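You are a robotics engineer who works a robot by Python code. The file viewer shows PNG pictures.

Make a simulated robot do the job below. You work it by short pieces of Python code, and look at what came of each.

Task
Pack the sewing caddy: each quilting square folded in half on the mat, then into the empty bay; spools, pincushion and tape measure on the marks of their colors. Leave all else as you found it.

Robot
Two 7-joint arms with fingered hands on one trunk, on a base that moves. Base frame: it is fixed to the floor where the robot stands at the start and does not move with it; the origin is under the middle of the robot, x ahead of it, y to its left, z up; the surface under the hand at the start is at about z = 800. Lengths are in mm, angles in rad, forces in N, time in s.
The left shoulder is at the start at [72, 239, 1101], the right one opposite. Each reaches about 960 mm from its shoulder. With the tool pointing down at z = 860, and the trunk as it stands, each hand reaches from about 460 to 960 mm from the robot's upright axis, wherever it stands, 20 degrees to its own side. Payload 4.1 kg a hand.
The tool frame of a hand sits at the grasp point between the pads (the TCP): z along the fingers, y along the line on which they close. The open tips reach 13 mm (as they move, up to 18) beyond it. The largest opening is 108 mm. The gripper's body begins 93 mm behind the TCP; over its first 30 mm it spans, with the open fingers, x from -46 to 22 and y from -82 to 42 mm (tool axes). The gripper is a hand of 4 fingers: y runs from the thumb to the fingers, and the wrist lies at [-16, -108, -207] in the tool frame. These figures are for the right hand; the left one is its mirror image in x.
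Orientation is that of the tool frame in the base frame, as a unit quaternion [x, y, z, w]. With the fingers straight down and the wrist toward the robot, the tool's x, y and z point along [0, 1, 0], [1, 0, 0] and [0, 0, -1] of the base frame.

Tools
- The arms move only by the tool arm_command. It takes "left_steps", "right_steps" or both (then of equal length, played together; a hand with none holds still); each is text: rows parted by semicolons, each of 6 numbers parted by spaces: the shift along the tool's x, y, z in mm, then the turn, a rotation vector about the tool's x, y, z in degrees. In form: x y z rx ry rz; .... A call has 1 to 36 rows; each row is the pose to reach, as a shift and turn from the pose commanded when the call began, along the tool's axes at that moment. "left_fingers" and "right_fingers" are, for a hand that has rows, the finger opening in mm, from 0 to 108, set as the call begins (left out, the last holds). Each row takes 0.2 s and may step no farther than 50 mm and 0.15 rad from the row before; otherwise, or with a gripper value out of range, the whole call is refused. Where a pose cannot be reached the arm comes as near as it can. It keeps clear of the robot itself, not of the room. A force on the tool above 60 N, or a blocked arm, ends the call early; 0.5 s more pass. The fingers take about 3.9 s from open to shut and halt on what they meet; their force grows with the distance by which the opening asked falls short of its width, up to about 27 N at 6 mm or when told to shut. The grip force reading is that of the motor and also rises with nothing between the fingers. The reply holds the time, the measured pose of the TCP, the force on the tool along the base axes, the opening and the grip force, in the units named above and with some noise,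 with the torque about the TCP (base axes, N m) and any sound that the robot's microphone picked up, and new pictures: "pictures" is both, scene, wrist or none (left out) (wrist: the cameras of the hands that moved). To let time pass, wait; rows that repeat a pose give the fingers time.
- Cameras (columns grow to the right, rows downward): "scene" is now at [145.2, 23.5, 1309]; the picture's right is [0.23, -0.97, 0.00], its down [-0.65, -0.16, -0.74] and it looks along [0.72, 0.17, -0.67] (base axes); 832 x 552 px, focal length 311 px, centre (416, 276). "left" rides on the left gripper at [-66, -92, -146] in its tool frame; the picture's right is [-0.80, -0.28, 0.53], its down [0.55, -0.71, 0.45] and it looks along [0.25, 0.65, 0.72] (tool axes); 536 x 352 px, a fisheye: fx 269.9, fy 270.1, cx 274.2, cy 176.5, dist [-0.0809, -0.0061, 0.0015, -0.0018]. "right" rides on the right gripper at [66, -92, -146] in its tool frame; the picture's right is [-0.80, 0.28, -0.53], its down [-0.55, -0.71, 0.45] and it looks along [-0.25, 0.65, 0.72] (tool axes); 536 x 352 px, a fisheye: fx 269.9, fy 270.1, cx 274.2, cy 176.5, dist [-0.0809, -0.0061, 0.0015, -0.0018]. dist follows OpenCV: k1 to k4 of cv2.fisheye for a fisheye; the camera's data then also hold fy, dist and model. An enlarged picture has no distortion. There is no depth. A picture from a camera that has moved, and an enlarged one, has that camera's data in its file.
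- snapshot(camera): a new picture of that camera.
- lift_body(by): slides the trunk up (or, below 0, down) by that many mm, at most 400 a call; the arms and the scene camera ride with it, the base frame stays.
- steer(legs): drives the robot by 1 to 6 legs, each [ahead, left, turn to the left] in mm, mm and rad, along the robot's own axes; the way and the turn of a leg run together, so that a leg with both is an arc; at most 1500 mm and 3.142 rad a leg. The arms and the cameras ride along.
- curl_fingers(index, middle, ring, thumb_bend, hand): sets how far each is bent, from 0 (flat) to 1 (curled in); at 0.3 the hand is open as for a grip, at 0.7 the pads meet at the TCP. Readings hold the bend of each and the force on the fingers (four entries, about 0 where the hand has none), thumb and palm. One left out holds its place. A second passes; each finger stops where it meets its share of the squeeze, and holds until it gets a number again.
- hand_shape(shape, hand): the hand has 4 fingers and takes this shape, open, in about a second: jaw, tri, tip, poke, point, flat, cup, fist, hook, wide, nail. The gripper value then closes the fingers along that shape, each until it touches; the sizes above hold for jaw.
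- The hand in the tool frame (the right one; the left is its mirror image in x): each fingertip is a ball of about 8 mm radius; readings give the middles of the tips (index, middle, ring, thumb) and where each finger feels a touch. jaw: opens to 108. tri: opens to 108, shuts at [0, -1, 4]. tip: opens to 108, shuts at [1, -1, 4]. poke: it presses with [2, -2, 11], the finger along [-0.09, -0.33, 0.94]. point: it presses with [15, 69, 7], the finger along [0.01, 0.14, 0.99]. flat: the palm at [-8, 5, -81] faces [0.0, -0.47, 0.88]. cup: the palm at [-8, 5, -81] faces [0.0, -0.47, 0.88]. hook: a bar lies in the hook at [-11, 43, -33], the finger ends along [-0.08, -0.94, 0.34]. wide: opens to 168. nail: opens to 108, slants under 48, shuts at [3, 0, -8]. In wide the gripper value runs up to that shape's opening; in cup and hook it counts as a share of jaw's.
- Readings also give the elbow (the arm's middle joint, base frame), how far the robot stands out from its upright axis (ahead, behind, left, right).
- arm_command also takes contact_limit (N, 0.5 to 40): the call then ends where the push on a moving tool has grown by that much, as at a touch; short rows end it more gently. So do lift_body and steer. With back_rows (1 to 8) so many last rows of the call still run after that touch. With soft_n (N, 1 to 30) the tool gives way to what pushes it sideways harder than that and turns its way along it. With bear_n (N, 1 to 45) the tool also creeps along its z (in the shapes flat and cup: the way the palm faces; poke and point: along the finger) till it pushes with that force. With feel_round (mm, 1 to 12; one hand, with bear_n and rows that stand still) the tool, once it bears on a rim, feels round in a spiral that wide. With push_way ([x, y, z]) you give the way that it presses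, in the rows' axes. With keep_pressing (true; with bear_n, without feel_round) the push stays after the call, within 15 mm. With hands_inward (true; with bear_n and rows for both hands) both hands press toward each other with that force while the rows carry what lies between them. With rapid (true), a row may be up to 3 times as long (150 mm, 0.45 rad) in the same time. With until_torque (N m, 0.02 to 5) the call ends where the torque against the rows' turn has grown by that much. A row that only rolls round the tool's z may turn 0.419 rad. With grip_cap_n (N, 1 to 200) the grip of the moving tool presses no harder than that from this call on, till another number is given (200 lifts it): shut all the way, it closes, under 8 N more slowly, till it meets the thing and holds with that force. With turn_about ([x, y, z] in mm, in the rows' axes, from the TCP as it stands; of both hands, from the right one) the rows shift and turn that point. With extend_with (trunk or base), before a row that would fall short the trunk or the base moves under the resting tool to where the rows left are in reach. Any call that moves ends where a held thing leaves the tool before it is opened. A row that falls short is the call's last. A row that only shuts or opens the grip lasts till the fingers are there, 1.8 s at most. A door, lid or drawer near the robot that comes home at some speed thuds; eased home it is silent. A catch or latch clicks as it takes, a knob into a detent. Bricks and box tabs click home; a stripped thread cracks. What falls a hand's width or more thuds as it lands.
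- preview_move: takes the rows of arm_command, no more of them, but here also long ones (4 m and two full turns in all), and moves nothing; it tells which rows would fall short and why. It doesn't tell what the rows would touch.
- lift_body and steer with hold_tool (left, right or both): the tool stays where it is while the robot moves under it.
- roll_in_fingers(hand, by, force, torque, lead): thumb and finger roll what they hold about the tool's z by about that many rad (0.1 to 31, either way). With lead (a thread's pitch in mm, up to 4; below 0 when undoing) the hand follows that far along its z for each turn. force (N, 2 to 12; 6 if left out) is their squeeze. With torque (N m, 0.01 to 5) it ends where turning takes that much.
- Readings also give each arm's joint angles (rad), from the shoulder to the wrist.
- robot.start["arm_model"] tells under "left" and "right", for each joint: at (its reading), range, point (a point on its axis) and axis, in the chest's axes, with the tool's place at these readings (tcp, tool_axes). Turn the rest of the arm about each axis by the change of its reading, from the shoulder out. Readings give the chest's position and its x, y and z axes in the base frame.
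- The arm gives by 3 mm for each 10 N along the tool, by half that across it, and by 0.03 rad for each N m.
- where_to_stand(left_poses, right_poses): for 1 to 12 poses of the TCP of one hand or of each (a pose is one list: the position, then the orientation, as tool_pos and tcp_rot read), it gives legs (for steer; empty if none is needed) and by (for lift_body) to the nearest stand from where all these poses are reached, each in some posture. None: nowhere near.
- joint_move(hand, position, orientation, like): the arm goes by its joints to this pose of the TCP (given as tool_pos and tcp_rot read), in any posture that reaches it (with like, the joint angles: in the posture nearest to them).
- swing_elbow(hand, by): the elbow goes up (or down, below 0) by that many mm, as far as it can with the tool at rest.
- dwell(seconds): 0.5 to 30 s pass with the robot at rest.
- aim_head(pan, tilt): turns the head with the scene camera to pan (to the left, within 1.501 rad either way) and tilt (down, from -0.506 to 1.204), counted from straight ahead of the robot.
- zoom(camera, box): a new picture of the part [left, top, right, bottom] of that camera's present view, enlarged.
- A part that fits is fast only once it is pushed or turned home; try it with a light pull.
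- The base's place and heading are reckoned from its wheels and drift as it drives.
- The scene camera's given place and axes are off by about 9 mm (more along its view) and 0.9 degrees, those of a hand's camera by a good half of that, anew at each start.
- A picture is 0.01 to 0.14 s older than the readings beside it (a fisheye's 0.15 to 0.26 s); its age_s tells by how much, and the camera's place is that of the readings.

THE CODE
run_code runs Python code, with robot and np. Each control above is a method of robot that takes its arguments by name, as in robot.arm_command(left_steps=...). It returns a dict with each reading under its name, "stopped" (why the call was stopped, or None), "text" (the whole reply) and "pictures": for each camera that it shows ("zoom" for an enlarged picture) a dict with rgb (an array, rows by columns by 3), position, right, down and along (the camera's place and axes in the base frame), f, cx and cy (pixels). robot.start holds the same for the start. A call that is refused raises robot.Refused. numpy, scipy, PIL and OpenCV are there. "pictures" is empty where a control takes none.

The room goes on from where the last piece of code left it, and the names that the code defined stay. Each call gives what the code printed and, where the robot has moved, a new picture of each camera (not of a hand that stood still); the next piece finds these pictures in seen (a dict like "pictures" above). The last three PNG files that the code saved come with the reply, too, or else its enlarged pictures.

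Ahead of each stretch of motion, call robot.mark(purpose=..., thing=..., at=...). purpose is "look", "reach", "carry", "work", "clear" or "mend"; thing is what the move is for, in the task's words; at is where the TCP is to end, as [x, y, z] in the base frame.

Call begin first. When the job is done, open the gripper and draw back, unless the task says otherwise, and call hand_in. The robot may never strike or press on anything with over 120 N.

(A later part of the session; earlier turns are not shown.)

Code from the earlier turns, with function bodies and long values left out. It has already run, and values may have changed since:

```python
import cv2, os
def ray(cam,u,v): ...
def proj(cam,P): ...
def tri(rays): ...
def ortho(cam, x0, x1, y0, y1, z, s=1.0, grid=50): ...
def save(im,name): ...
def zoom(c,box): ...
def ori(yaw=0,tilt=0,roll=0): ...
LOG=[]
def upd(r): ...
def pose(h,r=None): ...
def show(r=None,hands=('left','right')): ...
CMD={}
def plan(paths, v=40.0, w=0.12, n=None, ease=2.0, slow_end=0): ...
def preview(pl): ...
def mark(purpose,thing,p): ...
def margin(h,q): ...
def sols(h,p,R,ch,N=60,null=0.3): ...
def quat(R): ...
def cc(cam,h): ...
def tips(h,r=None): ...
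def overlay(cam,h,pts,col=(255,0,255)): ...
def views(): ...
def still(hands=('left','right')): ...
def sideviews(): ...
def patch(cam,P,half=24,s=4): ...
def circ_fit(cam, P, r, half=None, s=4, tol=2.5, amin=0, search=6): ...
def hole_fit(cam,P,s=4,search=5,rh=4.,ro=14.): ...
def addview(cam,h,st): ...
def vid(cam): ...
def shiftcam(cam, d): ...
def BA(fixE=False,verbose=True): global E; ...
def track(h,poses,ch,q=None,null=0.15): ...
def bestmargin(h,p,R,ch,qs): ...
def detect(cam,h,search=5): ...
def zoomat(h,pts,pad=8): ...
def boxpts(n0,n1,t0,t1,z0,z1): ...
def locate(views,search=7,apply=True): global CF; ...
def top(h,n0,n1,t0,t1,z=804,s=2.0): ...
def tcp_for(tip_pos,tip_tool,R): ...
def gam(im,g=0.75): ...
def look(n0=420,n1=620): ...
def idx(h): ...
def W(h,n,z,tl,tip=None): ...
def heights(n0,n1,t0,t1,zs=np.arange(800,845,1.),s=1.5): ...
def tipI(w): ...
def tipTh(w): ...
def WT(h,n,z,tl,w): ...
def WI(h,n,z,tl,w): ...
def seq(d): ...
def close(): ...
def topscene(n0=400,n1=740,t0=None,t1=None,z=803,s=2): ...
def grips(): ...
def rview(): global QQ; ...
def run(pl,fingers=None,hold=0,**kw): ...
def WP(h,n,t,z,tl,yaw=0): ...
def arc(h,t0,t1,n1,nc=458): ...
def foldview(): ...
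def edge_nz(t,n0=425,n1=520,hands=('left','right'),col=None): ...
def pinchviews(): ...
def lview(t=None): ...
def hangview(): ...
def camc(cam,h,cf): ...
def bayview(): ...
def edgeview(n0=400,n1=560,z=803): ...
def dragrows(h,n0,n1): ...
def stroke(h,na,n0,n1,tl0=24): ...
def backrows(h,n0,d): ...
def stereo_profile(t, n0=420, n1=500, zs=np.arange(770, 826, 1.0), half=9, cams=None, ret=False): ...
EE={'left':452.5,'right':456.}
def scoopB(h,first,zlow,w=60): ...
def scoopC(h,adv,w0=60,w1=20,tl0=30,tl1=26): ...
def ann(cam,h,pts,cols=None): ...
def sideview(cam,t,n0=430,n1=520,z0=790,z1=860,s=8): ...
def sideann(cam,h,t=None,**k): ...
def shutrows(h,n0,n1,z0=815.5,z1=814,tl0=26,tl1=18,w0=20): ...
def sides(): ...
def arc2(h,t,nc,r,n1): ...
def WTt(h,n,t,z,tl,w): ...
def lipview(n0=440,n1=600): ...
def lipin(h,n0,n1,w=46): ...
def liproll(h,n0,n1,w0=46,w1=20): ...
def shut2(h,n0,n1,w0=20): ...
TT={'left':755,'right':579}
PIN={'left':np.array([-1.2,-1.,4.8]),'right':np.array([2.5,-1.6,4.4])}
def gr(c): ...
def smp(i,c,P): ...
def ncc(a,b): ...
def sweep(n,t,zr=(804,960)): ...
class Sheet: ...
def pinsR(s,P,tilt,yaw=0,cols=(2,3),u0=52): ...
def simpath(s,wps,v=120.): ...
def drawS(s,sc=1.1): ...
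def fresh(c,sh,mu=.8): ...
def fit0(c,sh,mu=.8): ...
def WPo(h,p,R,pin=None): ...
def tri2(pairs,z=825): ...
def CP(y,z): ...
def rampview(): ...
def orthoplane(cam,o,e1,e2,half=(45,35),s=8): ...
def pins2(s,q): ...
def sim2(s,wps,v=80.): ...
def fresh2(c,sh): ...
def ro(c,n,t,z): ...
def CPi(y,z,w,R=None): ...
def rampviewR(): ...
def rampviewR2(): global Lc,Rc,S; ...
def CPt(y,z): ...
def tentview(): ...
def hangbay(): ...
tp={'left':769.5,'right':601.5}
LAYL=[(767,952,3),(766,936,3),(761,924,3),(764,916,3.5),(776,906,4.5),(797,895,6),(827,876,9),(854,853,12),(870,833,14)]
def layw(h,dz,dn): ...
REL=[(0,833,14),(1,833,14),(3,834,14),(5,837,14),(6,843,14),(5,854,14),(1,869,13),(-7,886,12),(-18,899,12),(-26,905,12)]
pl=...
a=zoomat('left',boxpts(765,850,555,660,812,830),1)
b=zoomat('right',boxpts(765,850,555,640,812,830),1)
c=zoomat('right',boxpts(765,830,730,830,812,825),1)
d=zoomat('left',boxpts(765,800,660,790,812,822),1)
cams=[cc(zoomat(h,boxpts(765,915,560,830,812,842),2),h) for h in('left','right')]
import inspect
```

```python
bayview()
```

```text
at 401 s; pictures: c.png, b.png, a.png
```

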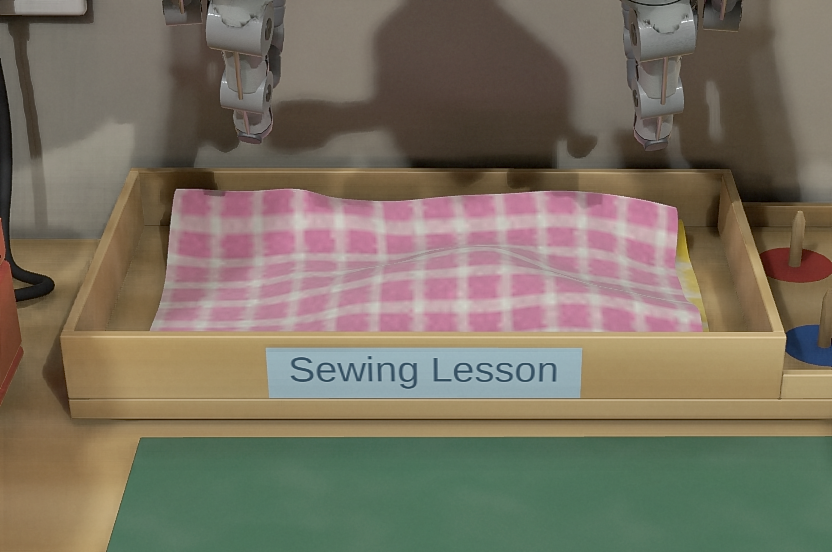

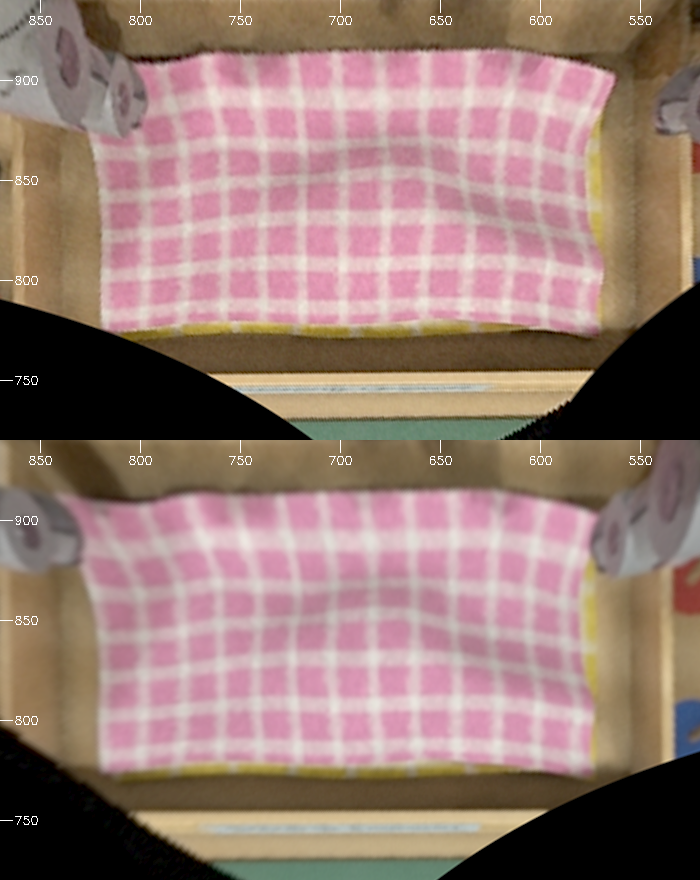

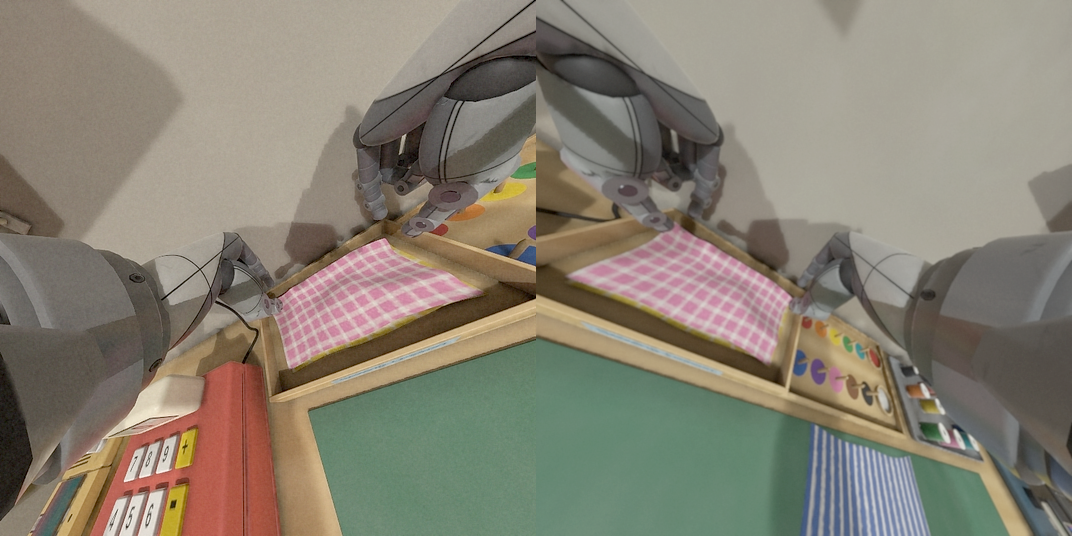

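```python
print(LAYL);print(REL);print(PIN,TT,EE)
bx=boxpts(765,905,560,830,815,850)
CS={h:cc(zoomat(h,bx,2),h) for h in('scene','left','right')}
for h,c in CS.items(): print(h,c['position'].round(1),c['rgb'].shape)
save(gam(CS['scene']['rgb']),'a.png');save(gam(CS['left']['rgb'],.65),'b.png');save(gam(CS['right']['rgb'],.65),'c.png')
```

```text
[(767, 952, 3), (766, 936, 3), (761, 924, 3), (764, 916, 3.5), (776, 906, 4.5), (797, 895, 6), (827, 876, 9), (854, 853, 12), (870, 833, 14)]
[(0, 833, 14), (1, 833, 14), (3, 834, 14), (5, 837, 14), (6, 843, 14), (5, 854, 14), (1, 869, 13), (-7, 886, 12), (-18, 899, 12), (-26, 905, 12)]
{'left': array([-1.9, -2.2,  4.3]), 'right': array([ 1.7, -1. ,  5. ])} {'left': 755, 'right': 579} {'left': 452.5, 'right': 456.0}
scene [ 136.2  674.6 1173.8] (552, 832, 3)
left [ 722.4  709.  1040.6] (536, 536, 3)
right [ 719.2  660.7 1036.9] (536, 536, 3)
at 401 s; pictures: a.png, b.png, c.png
```

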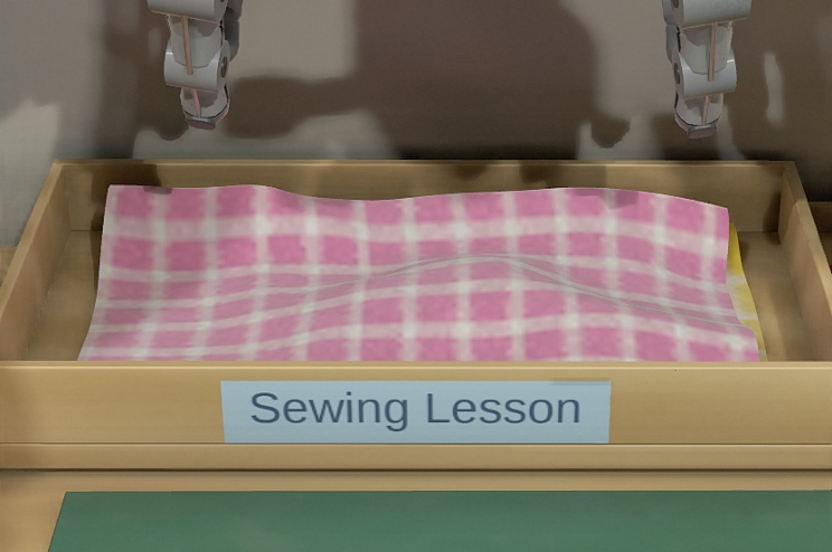

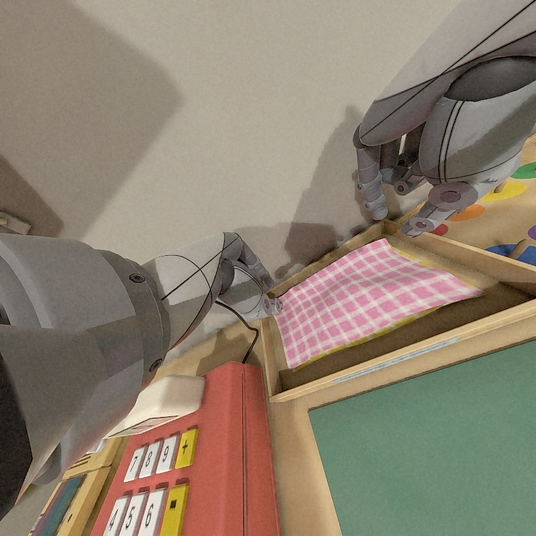

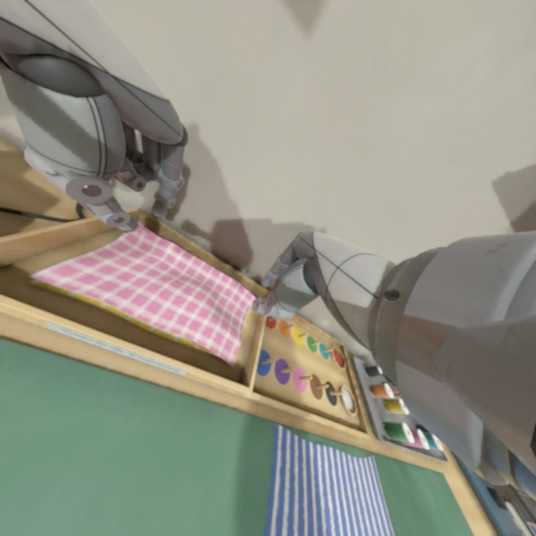

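```python
c=CS['scene'];L=cc(robot.snapshot(camera='left')['pictures']['left'],'left')
def T2(uv,nt): 
    X,e=tri([ray(c,*uv),ro(L,nt[0],nt[1],815)]);return X.round(1),np.round(e,1)
for nm,uv,nt in[('crease657',(510,191),(914,650)),('L1',(512,229),(893,652)),('L2',(514,256),(869,655)),('L3',(515,264),(853,656)),('L4',(517,288),(832,657)),('L5',(518,327),(809,657)),
  ('crease760',(259,185),(914,763)),('L1',(260,226),(892,761)),('L2',(258,273),(865,759)),('L3',(256,294),(846,758)),('L4',(252,312),(826,757)),('L5',(250,337),(805,757)),
  ('crease600',(610,189),(914,607)),('L1',(611,228),(891,611)),('L2',(615,279),(862,616)),('L3',(620,293),(843,616)),('L4',(624,303),(827,614)),('L5',(628,330),(808,613)),('cornerR',(729,208),(904,563))]:
    print(nm,*T2(uv,nt))
a=zoom('left',[262,150,420,300]);b=zoom('right',[130,170,290,330])
save(gam(ortho(L,750,930,540,850,815,3),.65),'a.png')
```

```text
crease657 [889.6 660.3 841.9] [3.2 3.2]
L1 [880.2 659.3 830.1] [3.4 3.4]
L2 [860.3 660.  827.4] [2. 2.]
L3 [842.9 660.9 832. ] [0.9 0.9]
L4 [824.1 661.  831.2] [0.3 0.3]
L5 [804.8 660.3 825.4] [0.8 0.8]
crease760 [892.5 759.2 840.7] [2.3 2.3]
L1 [882.3 759.4 828.1] [1.4 1.4]
L2 [863.9 759.5 817. ] [0.9 0.9]
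L3 [844.7 758.4 817.6] [1. 1.]
L4 [823.5 757.3 820.7] [1.5 1.5]
L5 [802.7 756.6 821.4] [0.9 0.9]
crease600 [888.2 622.4 843.7] [2.3 2.3]
L1 [876.1 621.8 832.9] [2.8 2.8]
L2 [857.8 620.8 819.8] [2.7 2.7]
L3 [838.  621.  823.1] [1.6 1.6]
L4 [820.6 620.8 827.7] [1.4 1.4]
L5 [803.2 619.8 826. ] [2. 2.]
cornerR [887.  577.1 835.5] [0.7 0.7]
at 401 s; pictures: a.png
```

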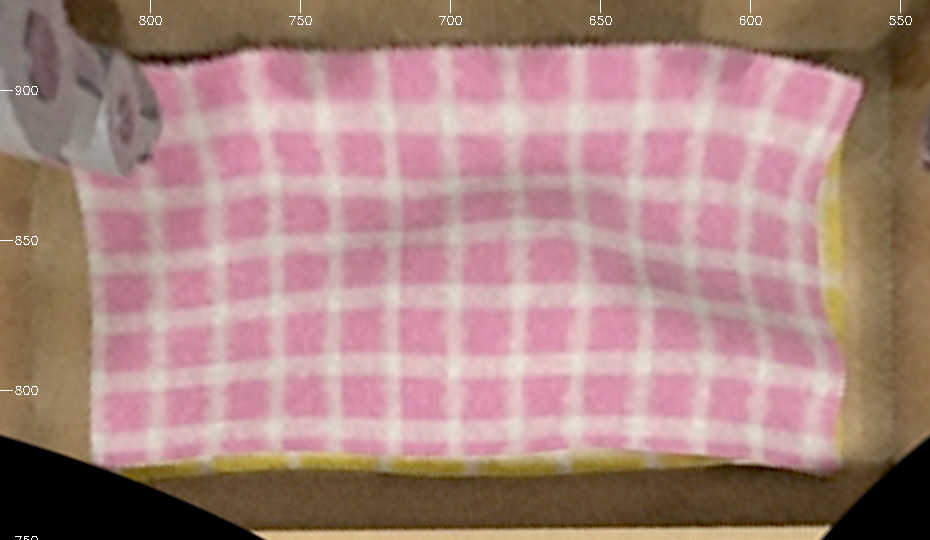

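```python
p=np.array([835,385,895.]);R=ori(0,14,25)
print(p+R@np.array([66,-92,-146.]))
pl=plan({'right':[(np.array([842,520,915.]),ori(0,13,8)),(p,R)]},v=40)
print(preview(pl) if True else '')
mark('look','pink quilting square',p)
r=run(pl);show()
a=zoomat('right',boxpts(765,900,560,620,812,845),4);save(gam(a['rgb'],.65),'a.png')
```

```text
[ 707.   383.1 1028.2]
right hand would fall short: row 8 (row 8: joint 7 at its end (1 is at the shoulder); short by 5.0 mm and 0.017 rad; another posture of the arm reaches the last pose; with extend_with the robot looks for a place from which the rows are in reach)
right fingertips at the last pose, as now bent (base frame): [[657.0, 670.0, 896.0], [638.0, 629.0, 935.0], [642.0, 608.0, 934.0], [623.0, 655.0, 887.0]]
  off right [-0.   3.4  0.3]
t 403.4 stopped None base [-29.8 678.6] -0.001 chest z 940.0
left [845.5 769.3 910.4] [-0.  11.9 -0.1] F [-0.7  0.2 -0.9] w 23.8 g 0.1 ff [0.0, 0.0, 0.0, 0.0, 0.0, 0.0] elbow [ 425.8  983.7 1061. ]
    tips [[-0.5, 18.5, 4.3], [9.1, -4.0, -50.9], [26.6, -8.1, -60.3], [1.0, -18.8, 3.6]] q [1.742, 0.641, -1.332, 0.822, -1.869, 1.023, -2.489]
right [835.  388.4 895.3] [-0.2 14.1 24.4] F [-0.2  0.3 -1.8] w 22.4 g 0.0 ff [0.0, 0.0, 0.1, 0.0, 0.1, 0.1] elbow [370.6 219.1 953. ]
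    tips [[0.0, 18.7, 4.7], [-8.9, -4.0, -50.7], [-27.1, -7.6, -60.2], [-1.4, -20.2, 3.4]] q [1.283, 0.948, -0.77, 0.871, -1.559, 0.901, -2.991]
at 403 s; pictures: scene, right, a.png
```

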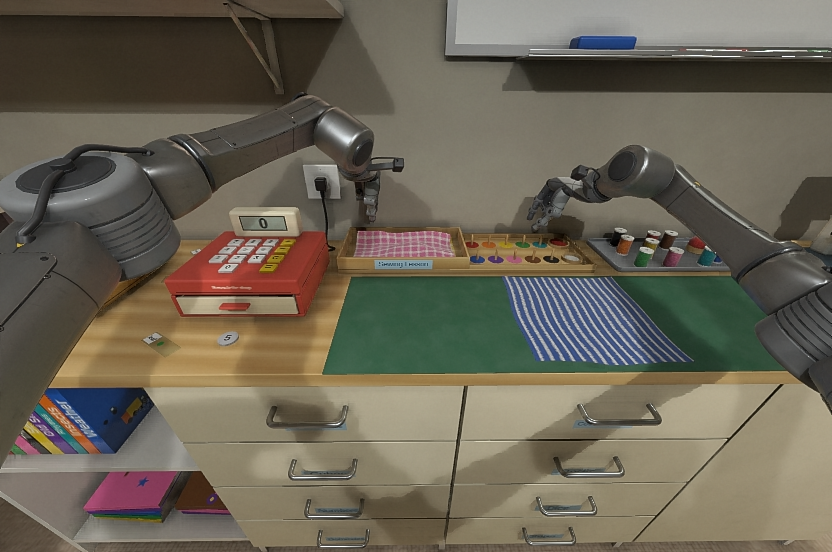

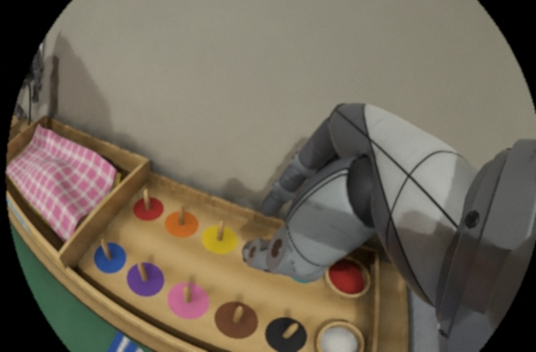

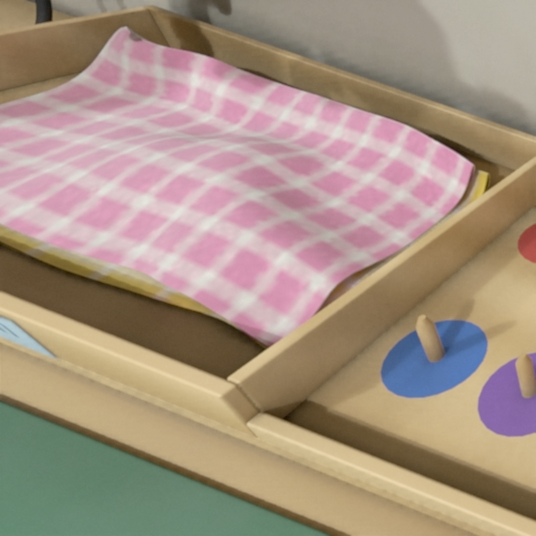

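```python
ims=[]
for k in range(4): ims.append(zoom('right',[40,180,110,250])['rgb'].astype(np.float32))
m=np.mean(ims,0);print(m.shape)
save(cv2.resize(gam(m.astype(np.uint8),.6),None,fx=1.8,fy=1.8,interpolation=cv2.INTER_CUBIC),'a.png')
Rr=cc(robot.snapshot(camera='right')['pictures']['right'],'right');print(Rr['position'])
z=cc(zoom('right',[40,150,140,250]),'right')
im=gam(z['rgb'],.6).copy()
for n in(780,800,820,840,860,880):
    for zz in(815,825,835):
        u,v=proj(z,[n,574,zz])[0];cv2.circle(im,(int(u),int(v)),2,(0,0,255),-1)
    cv2.putText(im,str(n),(int(u)-30,int(v)-6),0,.4,(0,0,0),1)
save(cv2.resize(im,None,fx=1.6,fy=1.6),'b.png')
```

```text
(536, 536, 3)
[ 703.4  382.9 1030. ]
at 403 s; pictures: a.png, b.png
```

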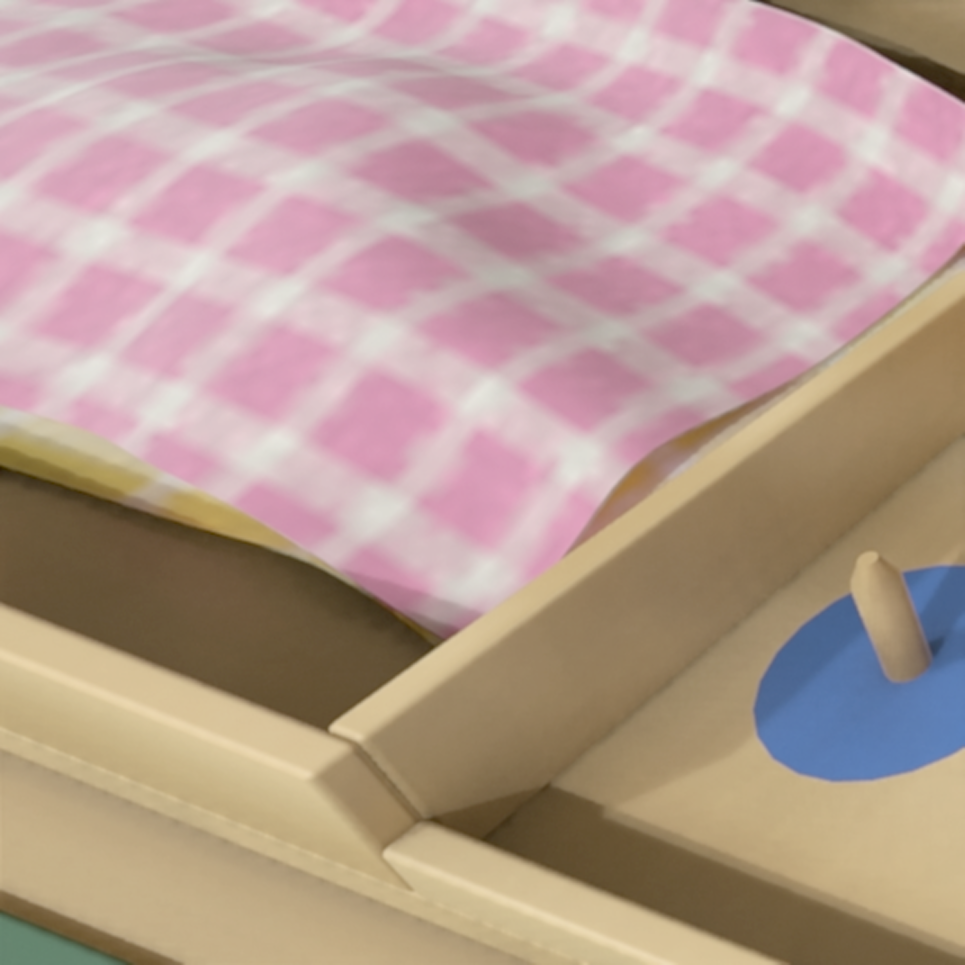

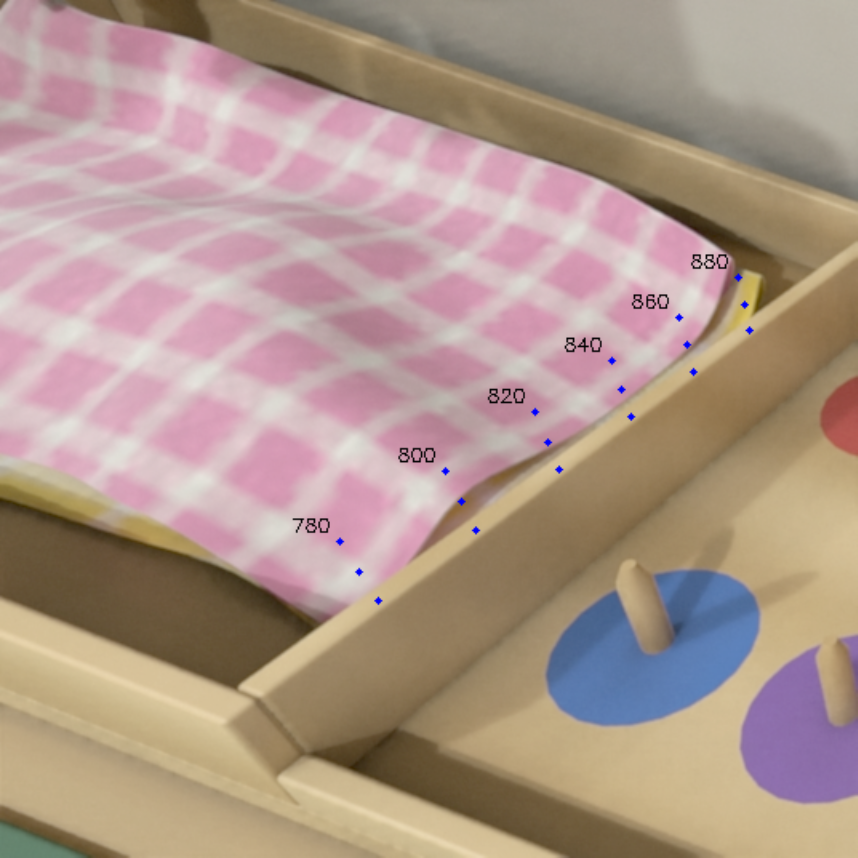

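```python
ims=[]
for k in range(8): ims.append(zoom('right',[72,196,104,228])['rgb'].astype(np.float32))
m=np.mean(ims,0)
hs=cv2.cvtColor((m/255)**0.6,cv2.COLOR_RGB2HSV);hs[...,1]=np.clip(hs[...,1]*1.8,0,1)
b=(cv2.cvtColor(hs,cv2.COLOR_HSV2RGB)*255).clip(0,255).astype(np.uint8)
save(np.hstack([gam(m.astype(np.uint8),.6),b]),'a.png')
a=zoomat('right',boxpts(760,800,570,830,812,830),2);save(gam(a['rgb'],.6),'b.png')
ims=[]
for k in range(4): ims.append(zoom('left',[255,255,335,335])['rgb'].astype(np.float32))
Lc=cc(robot.snapshot(camera='left')['pictures']['left'],'left')
ims=[]
for t0,t1 in((740,830),(650,740),(560,650)):
    z=cc(zoomat('left',boxpts(755,815,t0,t1,815,815),2),'left');ims.append(gam(ortho(z,755,815,t0,t1,817,5,grid=10),.6))
save(np.hstack(ims),'c.png')
```

```text
at 403 s; pictures: a.png, b.png, c.png
```

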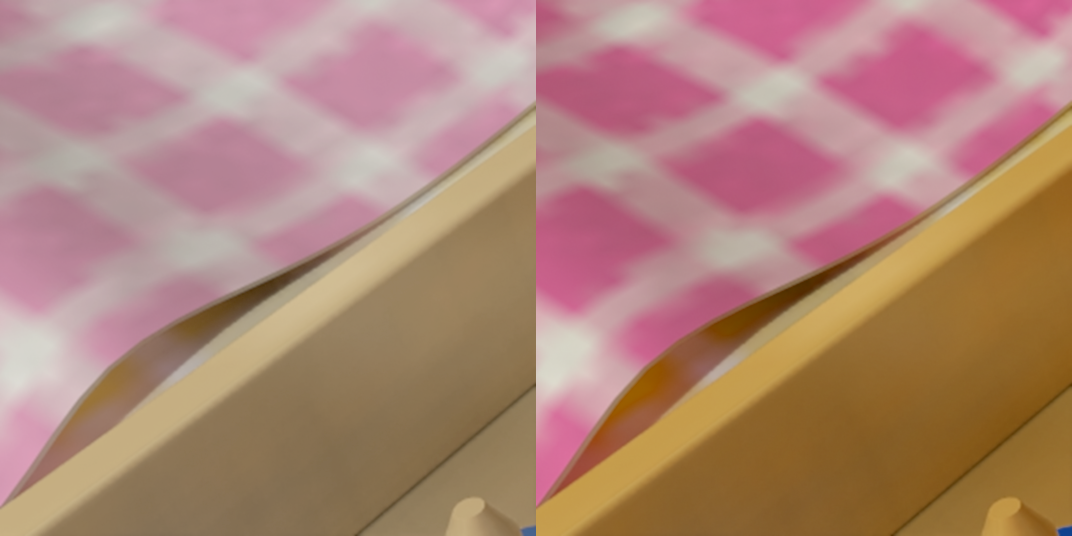

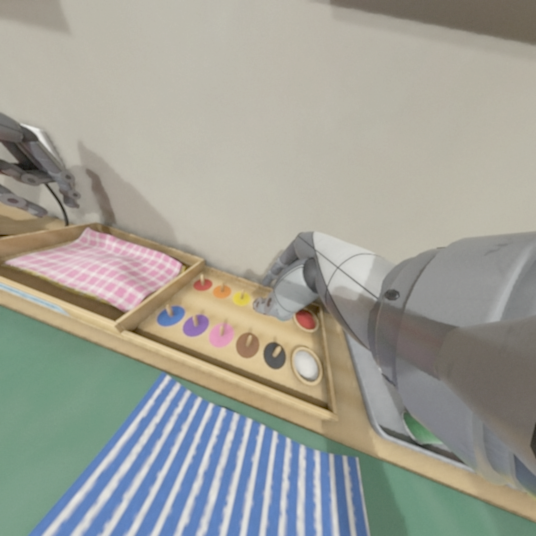

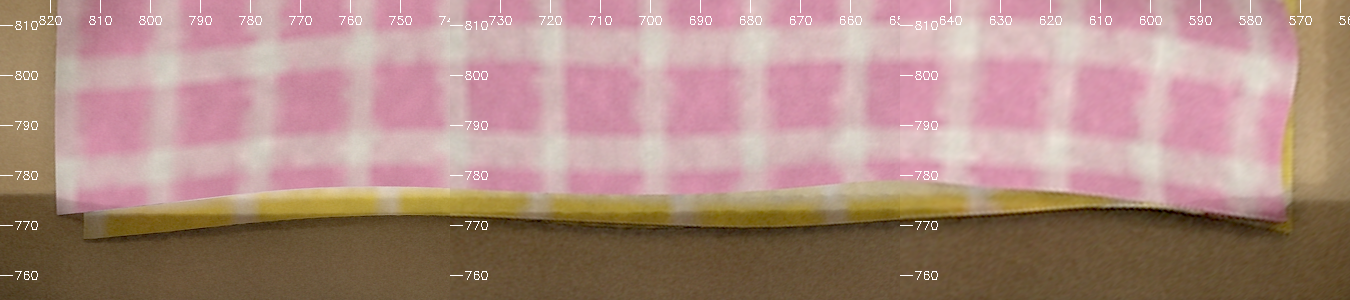

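```python
def sidemap(cam,t,n0,n1,z0,z1,s=4):
    N,Z=np.meshgrid(np.arange(n0,n1,1/s),np.arange(z1,z0,-1/s))
    uv=proj(cam,np.stack([N.ravel(),np.full(N.size,t),Z.ravel()],-1)).reshape(N.shape+(2,)).astype(np.float32)
    im=gam(cv2.remap(np.ascontiguousarray(cam['rgb']),uv[...,0],uv[...,1],cv2.INTER_CUBIC),.65).copy()
    for n in np.arange(np.ceil(n0/20)*20,n1,20): x=int((n-n0)*s);cv2.line(im,(x,0),(x,im.shape[0]),(0,255,255),1);cv2.putText(im,str(int(n)),(x+2,12),0,.4,(0,0,255),1)
    for z in np.arange(np.ceil(z0/20)*20,z1,20): y=int((z1-z)*s);cv2.line(im,(0,y),(im.shape[1],y),(0,255,255),1);cv2.putText(im,str(int(z)),(2,y-2),0,.4,(0,0,255),1)
    return im
zc=cc(zoomat('right',boxpts(790,920,770,770,890,1020),3),'right')
save(np.hstack([sidemap(CS['left'],600,780,930,880,1040),sidemap(zc,769.3,780,930,880,1040)]),'a.png')
# yellow far right corner, pink corner
print(tri([ray(CS['scene'],734,222),ray(z:=cc(zoom('right',[40,150,140,250]),'right'),750/1.6,271/1.6)]))
print(tri([ray(CS['scene'],729,208),ray(z,735/1.6,260/1.6)]))
# farthest known free poses
for a,kw,r in LOG[-14:]: print({k:(v if 'fing' in k else len(v.split(';'))) for k,v in a.items()},kw)
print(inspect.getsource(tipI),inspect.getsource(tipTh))
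```

```text
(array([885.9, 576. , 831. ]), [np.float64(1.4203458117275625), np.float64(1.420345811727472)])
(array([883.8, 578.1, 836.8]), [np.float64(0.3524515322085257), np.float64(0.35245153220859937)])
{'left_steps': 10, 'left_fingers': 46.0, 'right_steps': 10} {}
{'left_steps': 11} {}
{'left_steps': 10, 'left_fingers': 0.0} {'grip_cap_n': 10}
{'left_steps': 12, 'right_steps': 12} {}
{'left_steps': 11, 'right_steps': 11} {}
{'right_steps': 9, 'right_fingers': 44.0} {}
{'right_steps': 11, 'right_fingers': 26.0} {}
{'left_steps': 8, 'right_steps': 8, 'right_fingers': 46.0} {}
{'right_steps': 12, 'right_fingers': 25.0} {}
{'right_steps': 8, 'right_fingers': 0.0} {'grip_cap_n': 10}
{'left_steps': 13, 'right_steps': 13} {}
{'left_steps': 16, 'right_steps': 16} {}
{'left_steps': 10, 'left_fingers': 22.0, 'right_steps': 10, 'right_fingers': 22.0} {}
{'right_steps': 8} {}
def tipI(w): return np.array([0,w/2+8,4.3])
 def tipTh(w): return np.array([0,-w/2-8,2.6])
at 403 s; pictures: a.png
```

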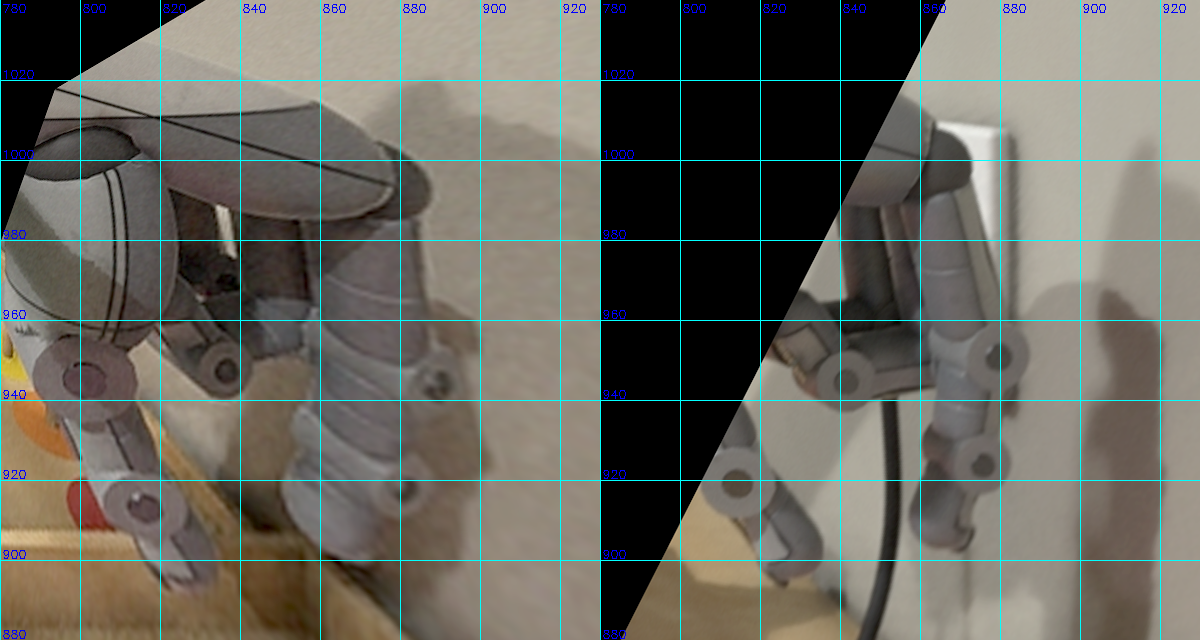

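```python
TT={'left':770.,'right':600.};NC={'left':891.5,'right':887.5}
W=23
def idx(h,dn,z,tl,w=W): return WI(h,NC[h]+dn,z,tl,w)
pth={'left':[idx('left',-20,905,12),idx('left',-8,898,12),idx('left',6,880,12),idx('left',10.5,856,12),idx('left',10.5,843,12),idx('left',8.5,837.5,12)],
     'right':[(np.array([848,490,905.]),ori(0,13,12)),(np.array([862,575,897.]),ori(0,12,2)),idx('right',6,880,12),idx('right',10.5,856,12),idx('right',10.5,843,12),idx('right',9,837.5,12)]}
pl=plan(pth,v=35,slow_end=6)
for h in pl: print(np.round(pl[h][0],1).tolist())
print(preview(pl))
```

```text
[[845.4, 771.2, 909.5], [846.4, 770.7, 908.7], [848.4, 770.2, 907.2], [851.1, 770.0, 905.4], [854.2, 770.0, 903.7], [858.3, 770.0, 901.5], [863.9, 770.0, 897.9], [873.4, 770.0, 887.7], [880.2, 770.0, 870.8], [882.0, 770.0, 856.3], [882.0, 770.0, 845.7], [881.0, 770.0, 839.5], [880.0, 770.0, 837.7]]
[[835.9, 393.3, 896.6], [838.6, 418.2, 900.4], [842.8, 451.6, 903.7], [847.3, 485.0, 905.0], [851.8, 518.5, 904.1], [856.5, 549.7, 901.2], [862.3, 576.2, 896.7], [870.1, 595.7, 887.2], [876.1, 600.0, 870.9], [878.0, 600.0, 856.3], [878.0, 600.0, 845.7], [877.2, 600.0, 839.5], [876.5, 600.0, 837.7]]
every row is in reach
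left fingertips at the last pose, as now bent (base frame): [[557.0, 1042.0, 837.0], [523.0, 1039.0, 887.0], [511.0, 1053.0, 895.0], [523.0, 1030.0, 831.0]]
right fingertips at the last pose, as now bent (base frame): [[617.0, 888.0, 836.0], [588.0, 867.0, 885.0], [589.0, 848.0, 894.0], [581.0, 873.0, 829.0]]
at 403 s; pictures: scene
```

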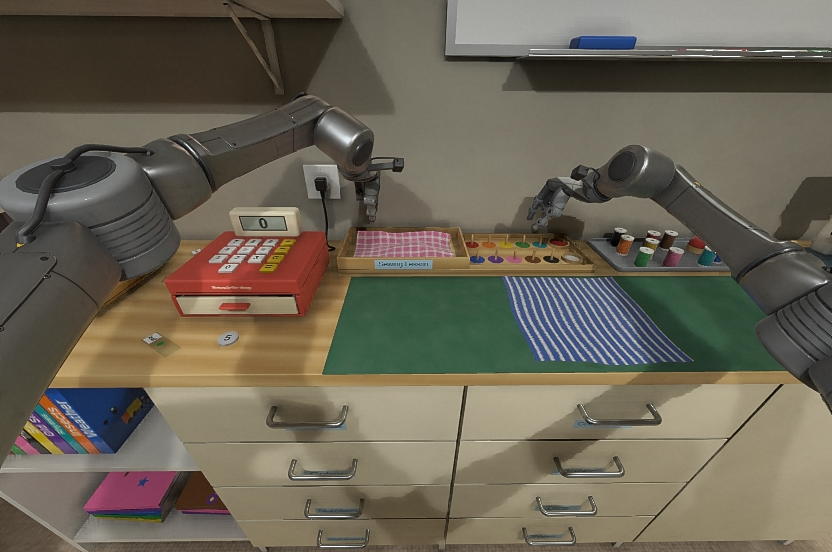

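```python
mark('mend','pink quilting square',pl['right'][0][-1])
r=run(pl);show()
def lipside(n0=830,n1=930,z0=800,z1=880,s=6):
    ims=[]
    for c,h in(('left','right'),('right','left')):
        z=cc(zoomat(c,boxpts(n0,n1,TT[h],TT[h],z0,z1),2),c);ims.append(sidemap(z,TT[h],n0,n1,z0,z1,s))
    return np.hstack(ims)
save(lipside(),'a.png')
a=zoomat('scene',boxpts(760,925,555,840,815,870),2);save(gam(a['rgb']),'c.png')
```

```text
off right [ 1.8  3.7 -1.8]
t 406.5 stopped None base [-29.8 678.6] -0.001 chest z 940.0
left [881.  769.2 838. ] [-0.  11.9 -0.2] F [-0.6  0.4 -0.9] w 23.8 g 0.1 ff [0.1, 0.0, 0.0, 0.0, 0.0, 0.0] elbow [ 439.3  952.6 1016. ]
    tips [[-0.5, 18.5, 4.3], [9.1, -4.0, -50.9], [26.6, -8.1, -60.3], [1.0, -18.8, 3.6]] q [1.653, 0.527, -1.337, 0.632, -1.874, 0.897, -2.567]
right [878.3 603.7 835.9] [ 0.  11.9 -0.5] F [0.4 0.6 0. ] w 22.4 g 0.1 ff [0.1, 0.1, 0.0, 0.1, 0.1, 0.1] elbow [ 441.3  415.9 1001. ]
    tips [[0.0, 18.7, 4.7], [-8.9, -4.0, -50.7], [-27.1, -7.6, -60.2], [-1.4, -20.2, 3.4]] q [1.613, 0.48, -1.155, 0.63, -2.058, 0.967, -2.567]
at 407 s; pictures: scene, right, left, a.png, c.png
```

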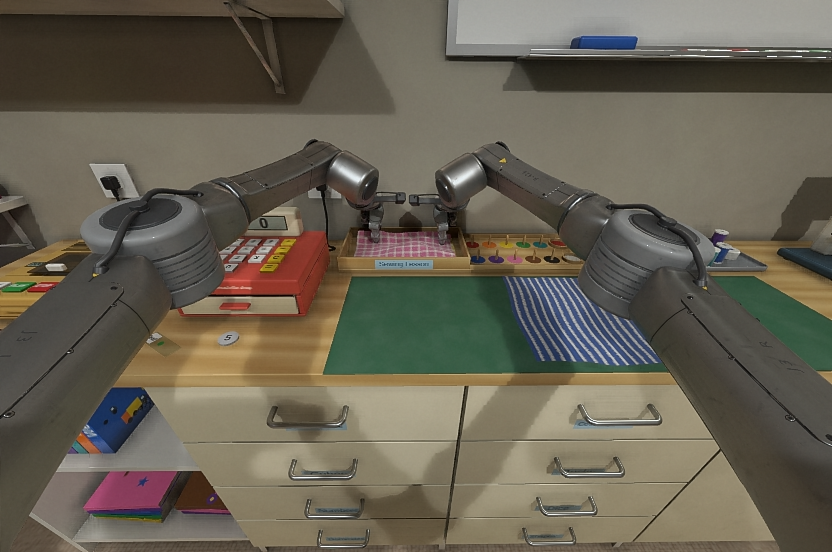

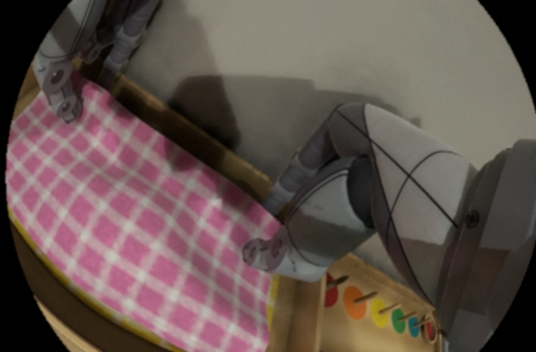

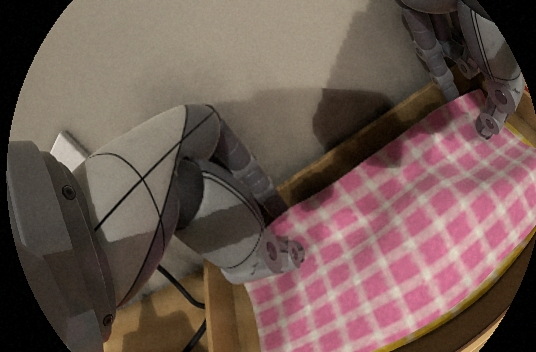

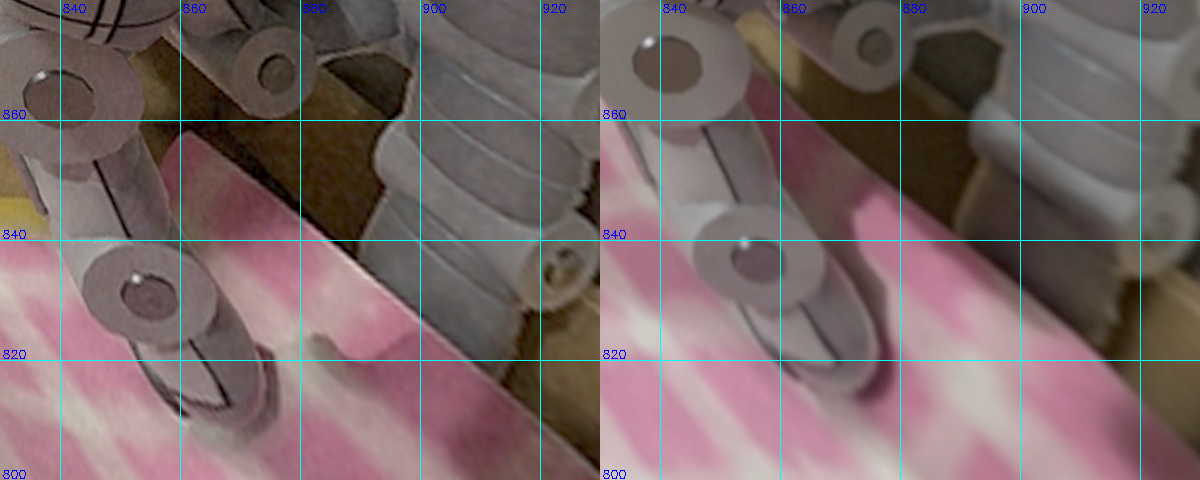

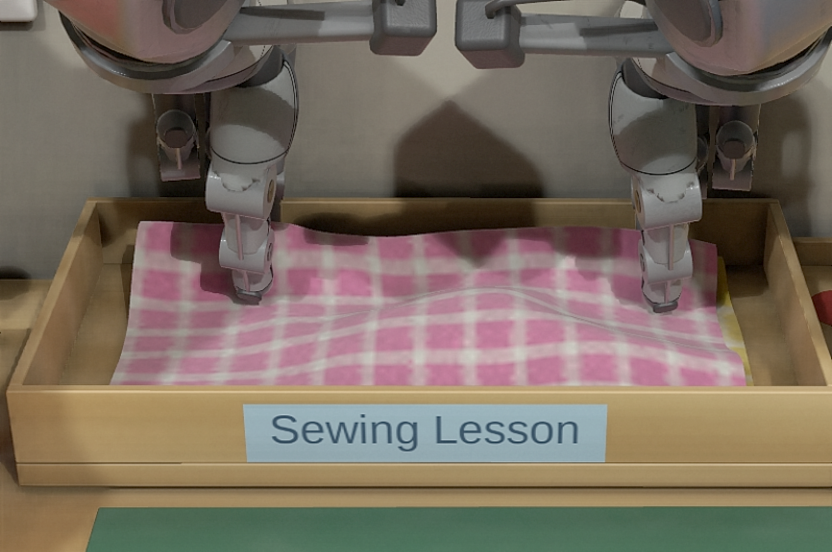

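```python
p,R=pose('right');CMD['right']=(p,R)
TT['right']=603.
pl=seq({h:[idx(h,dn,z,12) for dn,z in((7,837.5),(3,838.3),(-2,839.8),(-7,840.5),(-10,840),(-11,839))] for h in('left','right')})
mark('mend','pink quilting square',pl['right'][0][-1])
r=run(pl);show()
save(lipside(820,920),'a.png')
a=zoomat('scene',boxpts(760,925,555,840,815,870),2);save(gam(a['rgb']),'c.png')
```

```text
t 408.1 stopped None base [-29.8 678.6] -0.001 chest z 940.6
left [861.2 769.8 839.1] [-0.  11.9 -0.2] F [-1.2  0.8 -1.1] w 23.8 g 0.1 ff [0.0, 0.1, 0.1, 0.0, 0.0, 0.0] elbow [ 435.   976.9 1025. ]
    tips [[-0.5, 18.5, 4.3], [9.1, -4.0, -50.9], [26.6, -8.1, -60.3], [1.0, -18.8, 3.6]] q [1.658, 0.595, -1.365, 0.789, -1.909, 0.923, -2.457]
right [856.2 602.8 839.8] [-0.1 11.9 -0.2] F [ 1.   1.  -1.1] w 22.4 g 0.0 ff [0.1, 0.0, 0.1, 0.1, 0.1, 0.0] elbow [ 438.  386. 1002.]
    tips [[0.0, 18.7, 4.7], [-8.9, -4.0, -50.7], [-27.1, -7.6, -60.2], [-1.4, -20.2, 3.4]] q [1.59, 0.555, -1.14, 0.812, -2.11, 1.028, -2.463]
at 408 s; pictures: scene, right, left, a.png, c.png
```

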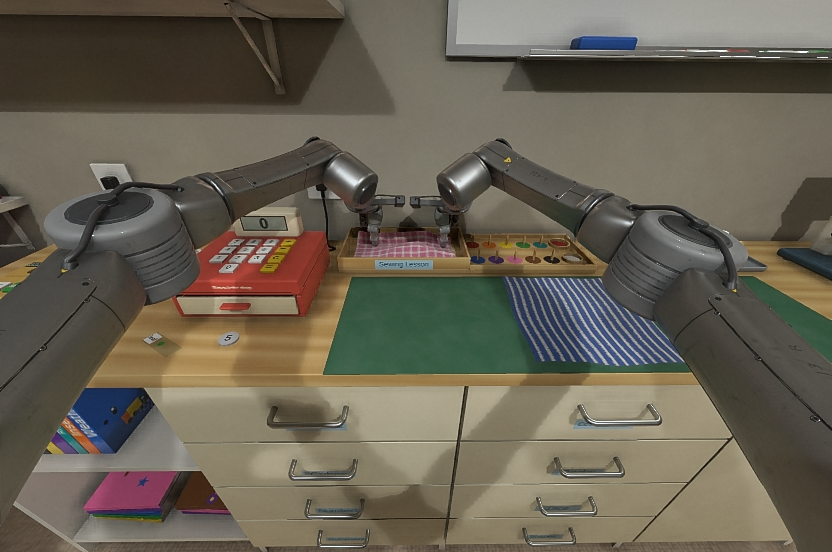

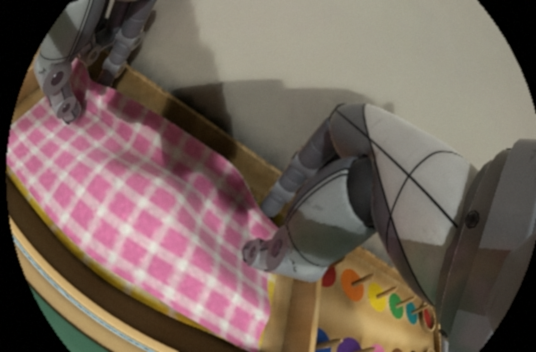

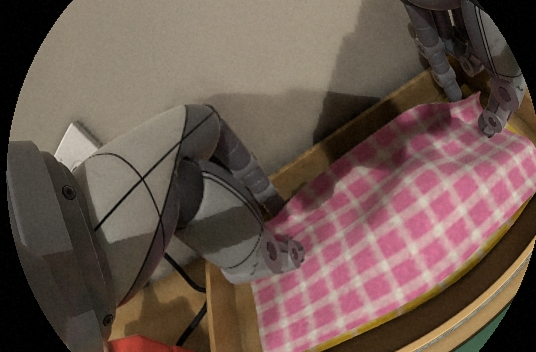

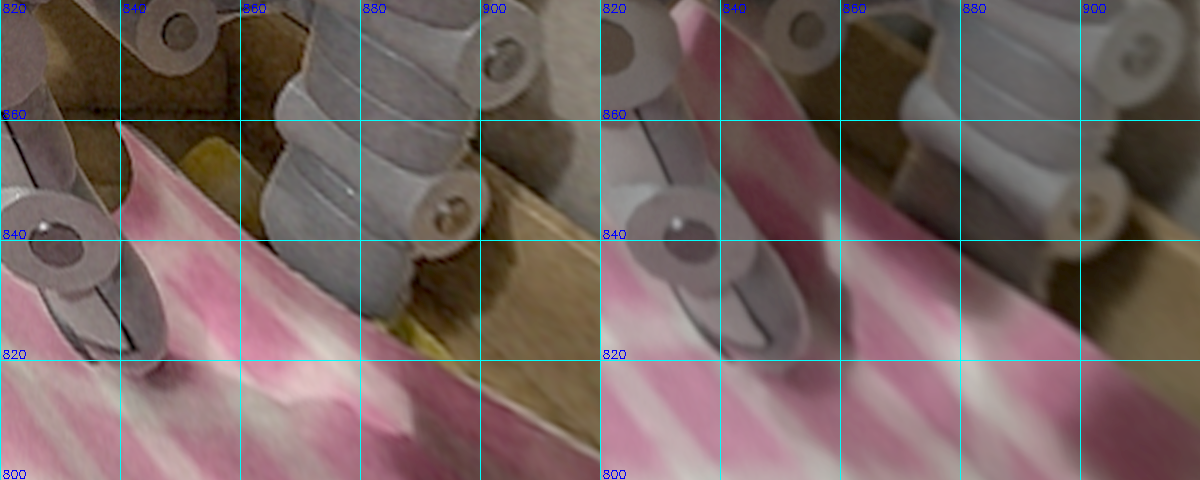

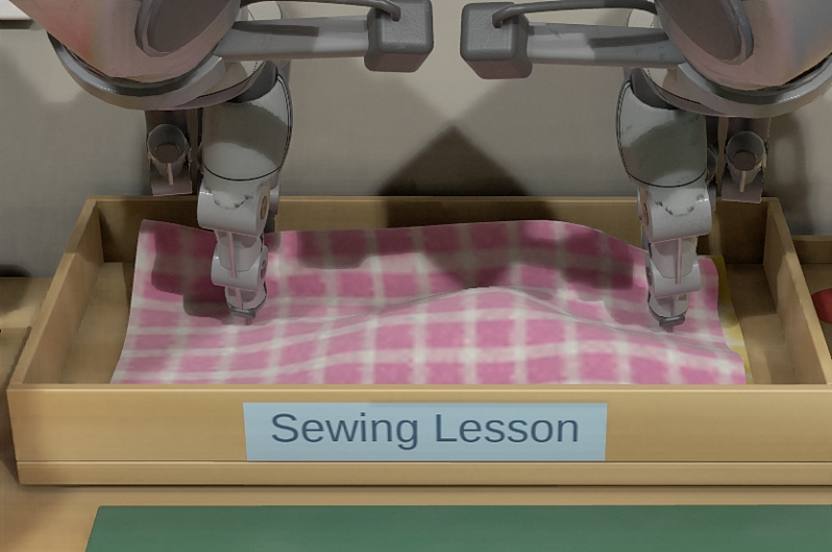

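```python
def onn(c,u,v,n): p,d=ray(c,u,v);return (p+d*(n-p[0])/d[0]).round(1)
def curve_x(c1,pts,c2,poly):
    # for each pixel in c1, the point on its ray whose projection in c2 lies on the polyline
    out=[]
    P=np.array(poly,float);Q=np.vstack([np.linspace(P[i],P[i+1],200) for i in range(len(P)-1)])
    for u,v in pts:
        p,d=ray(c1,u,v);ns=np.arange(840,905,.25);X=p+d*((ns-p[0])/d[0])[:,None]
        uv=proj(c2,X);D=np.linalg.norm(uv[:,None]-Q[None],axis=2).min(1);k=D.argmin();out.append((X[k].round(1).tolist(),round(D[k],1)))
    return out
S1=cc(zoomat('scene',boxpts(760,925,555,840,815,870),2),'scene')
ZR=cc(zoom('right',[170,140,330,300]),'right');ZL=cc(zoom('left',[205,140,365,300]),'left')
ZLR=cc(zoom('left',[400,60,530,190]),'left')
save(np.hstack([gam(ZL['rgb'],.6),gam(ZR['rgb'],.6)]),'a.png');save(gam(ZLR['rgb'],.6),'b.png')
sr=cc(zoomat('scene',boxpts(840,890,560,660,815,860),1),'scene');save(gam(sr['rgb']),'c.png')
for u,v in((640,247),(700,254),(280,231),(200,228)): print(onn(S1,u,v,868),onn(S1,u,v,873))
```

```text
[868.  611.7 840.6] [873.  611.2 838.3]
[868.  586.9 837.6] [873.  586.3 835.3]
[868.  758.7 846.8] [873.  759.2 844.6]
[868.  791.1 847.9] [873.  791.9 845.7]
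at 408 s; pictures: a.png, b.png, c.png
```

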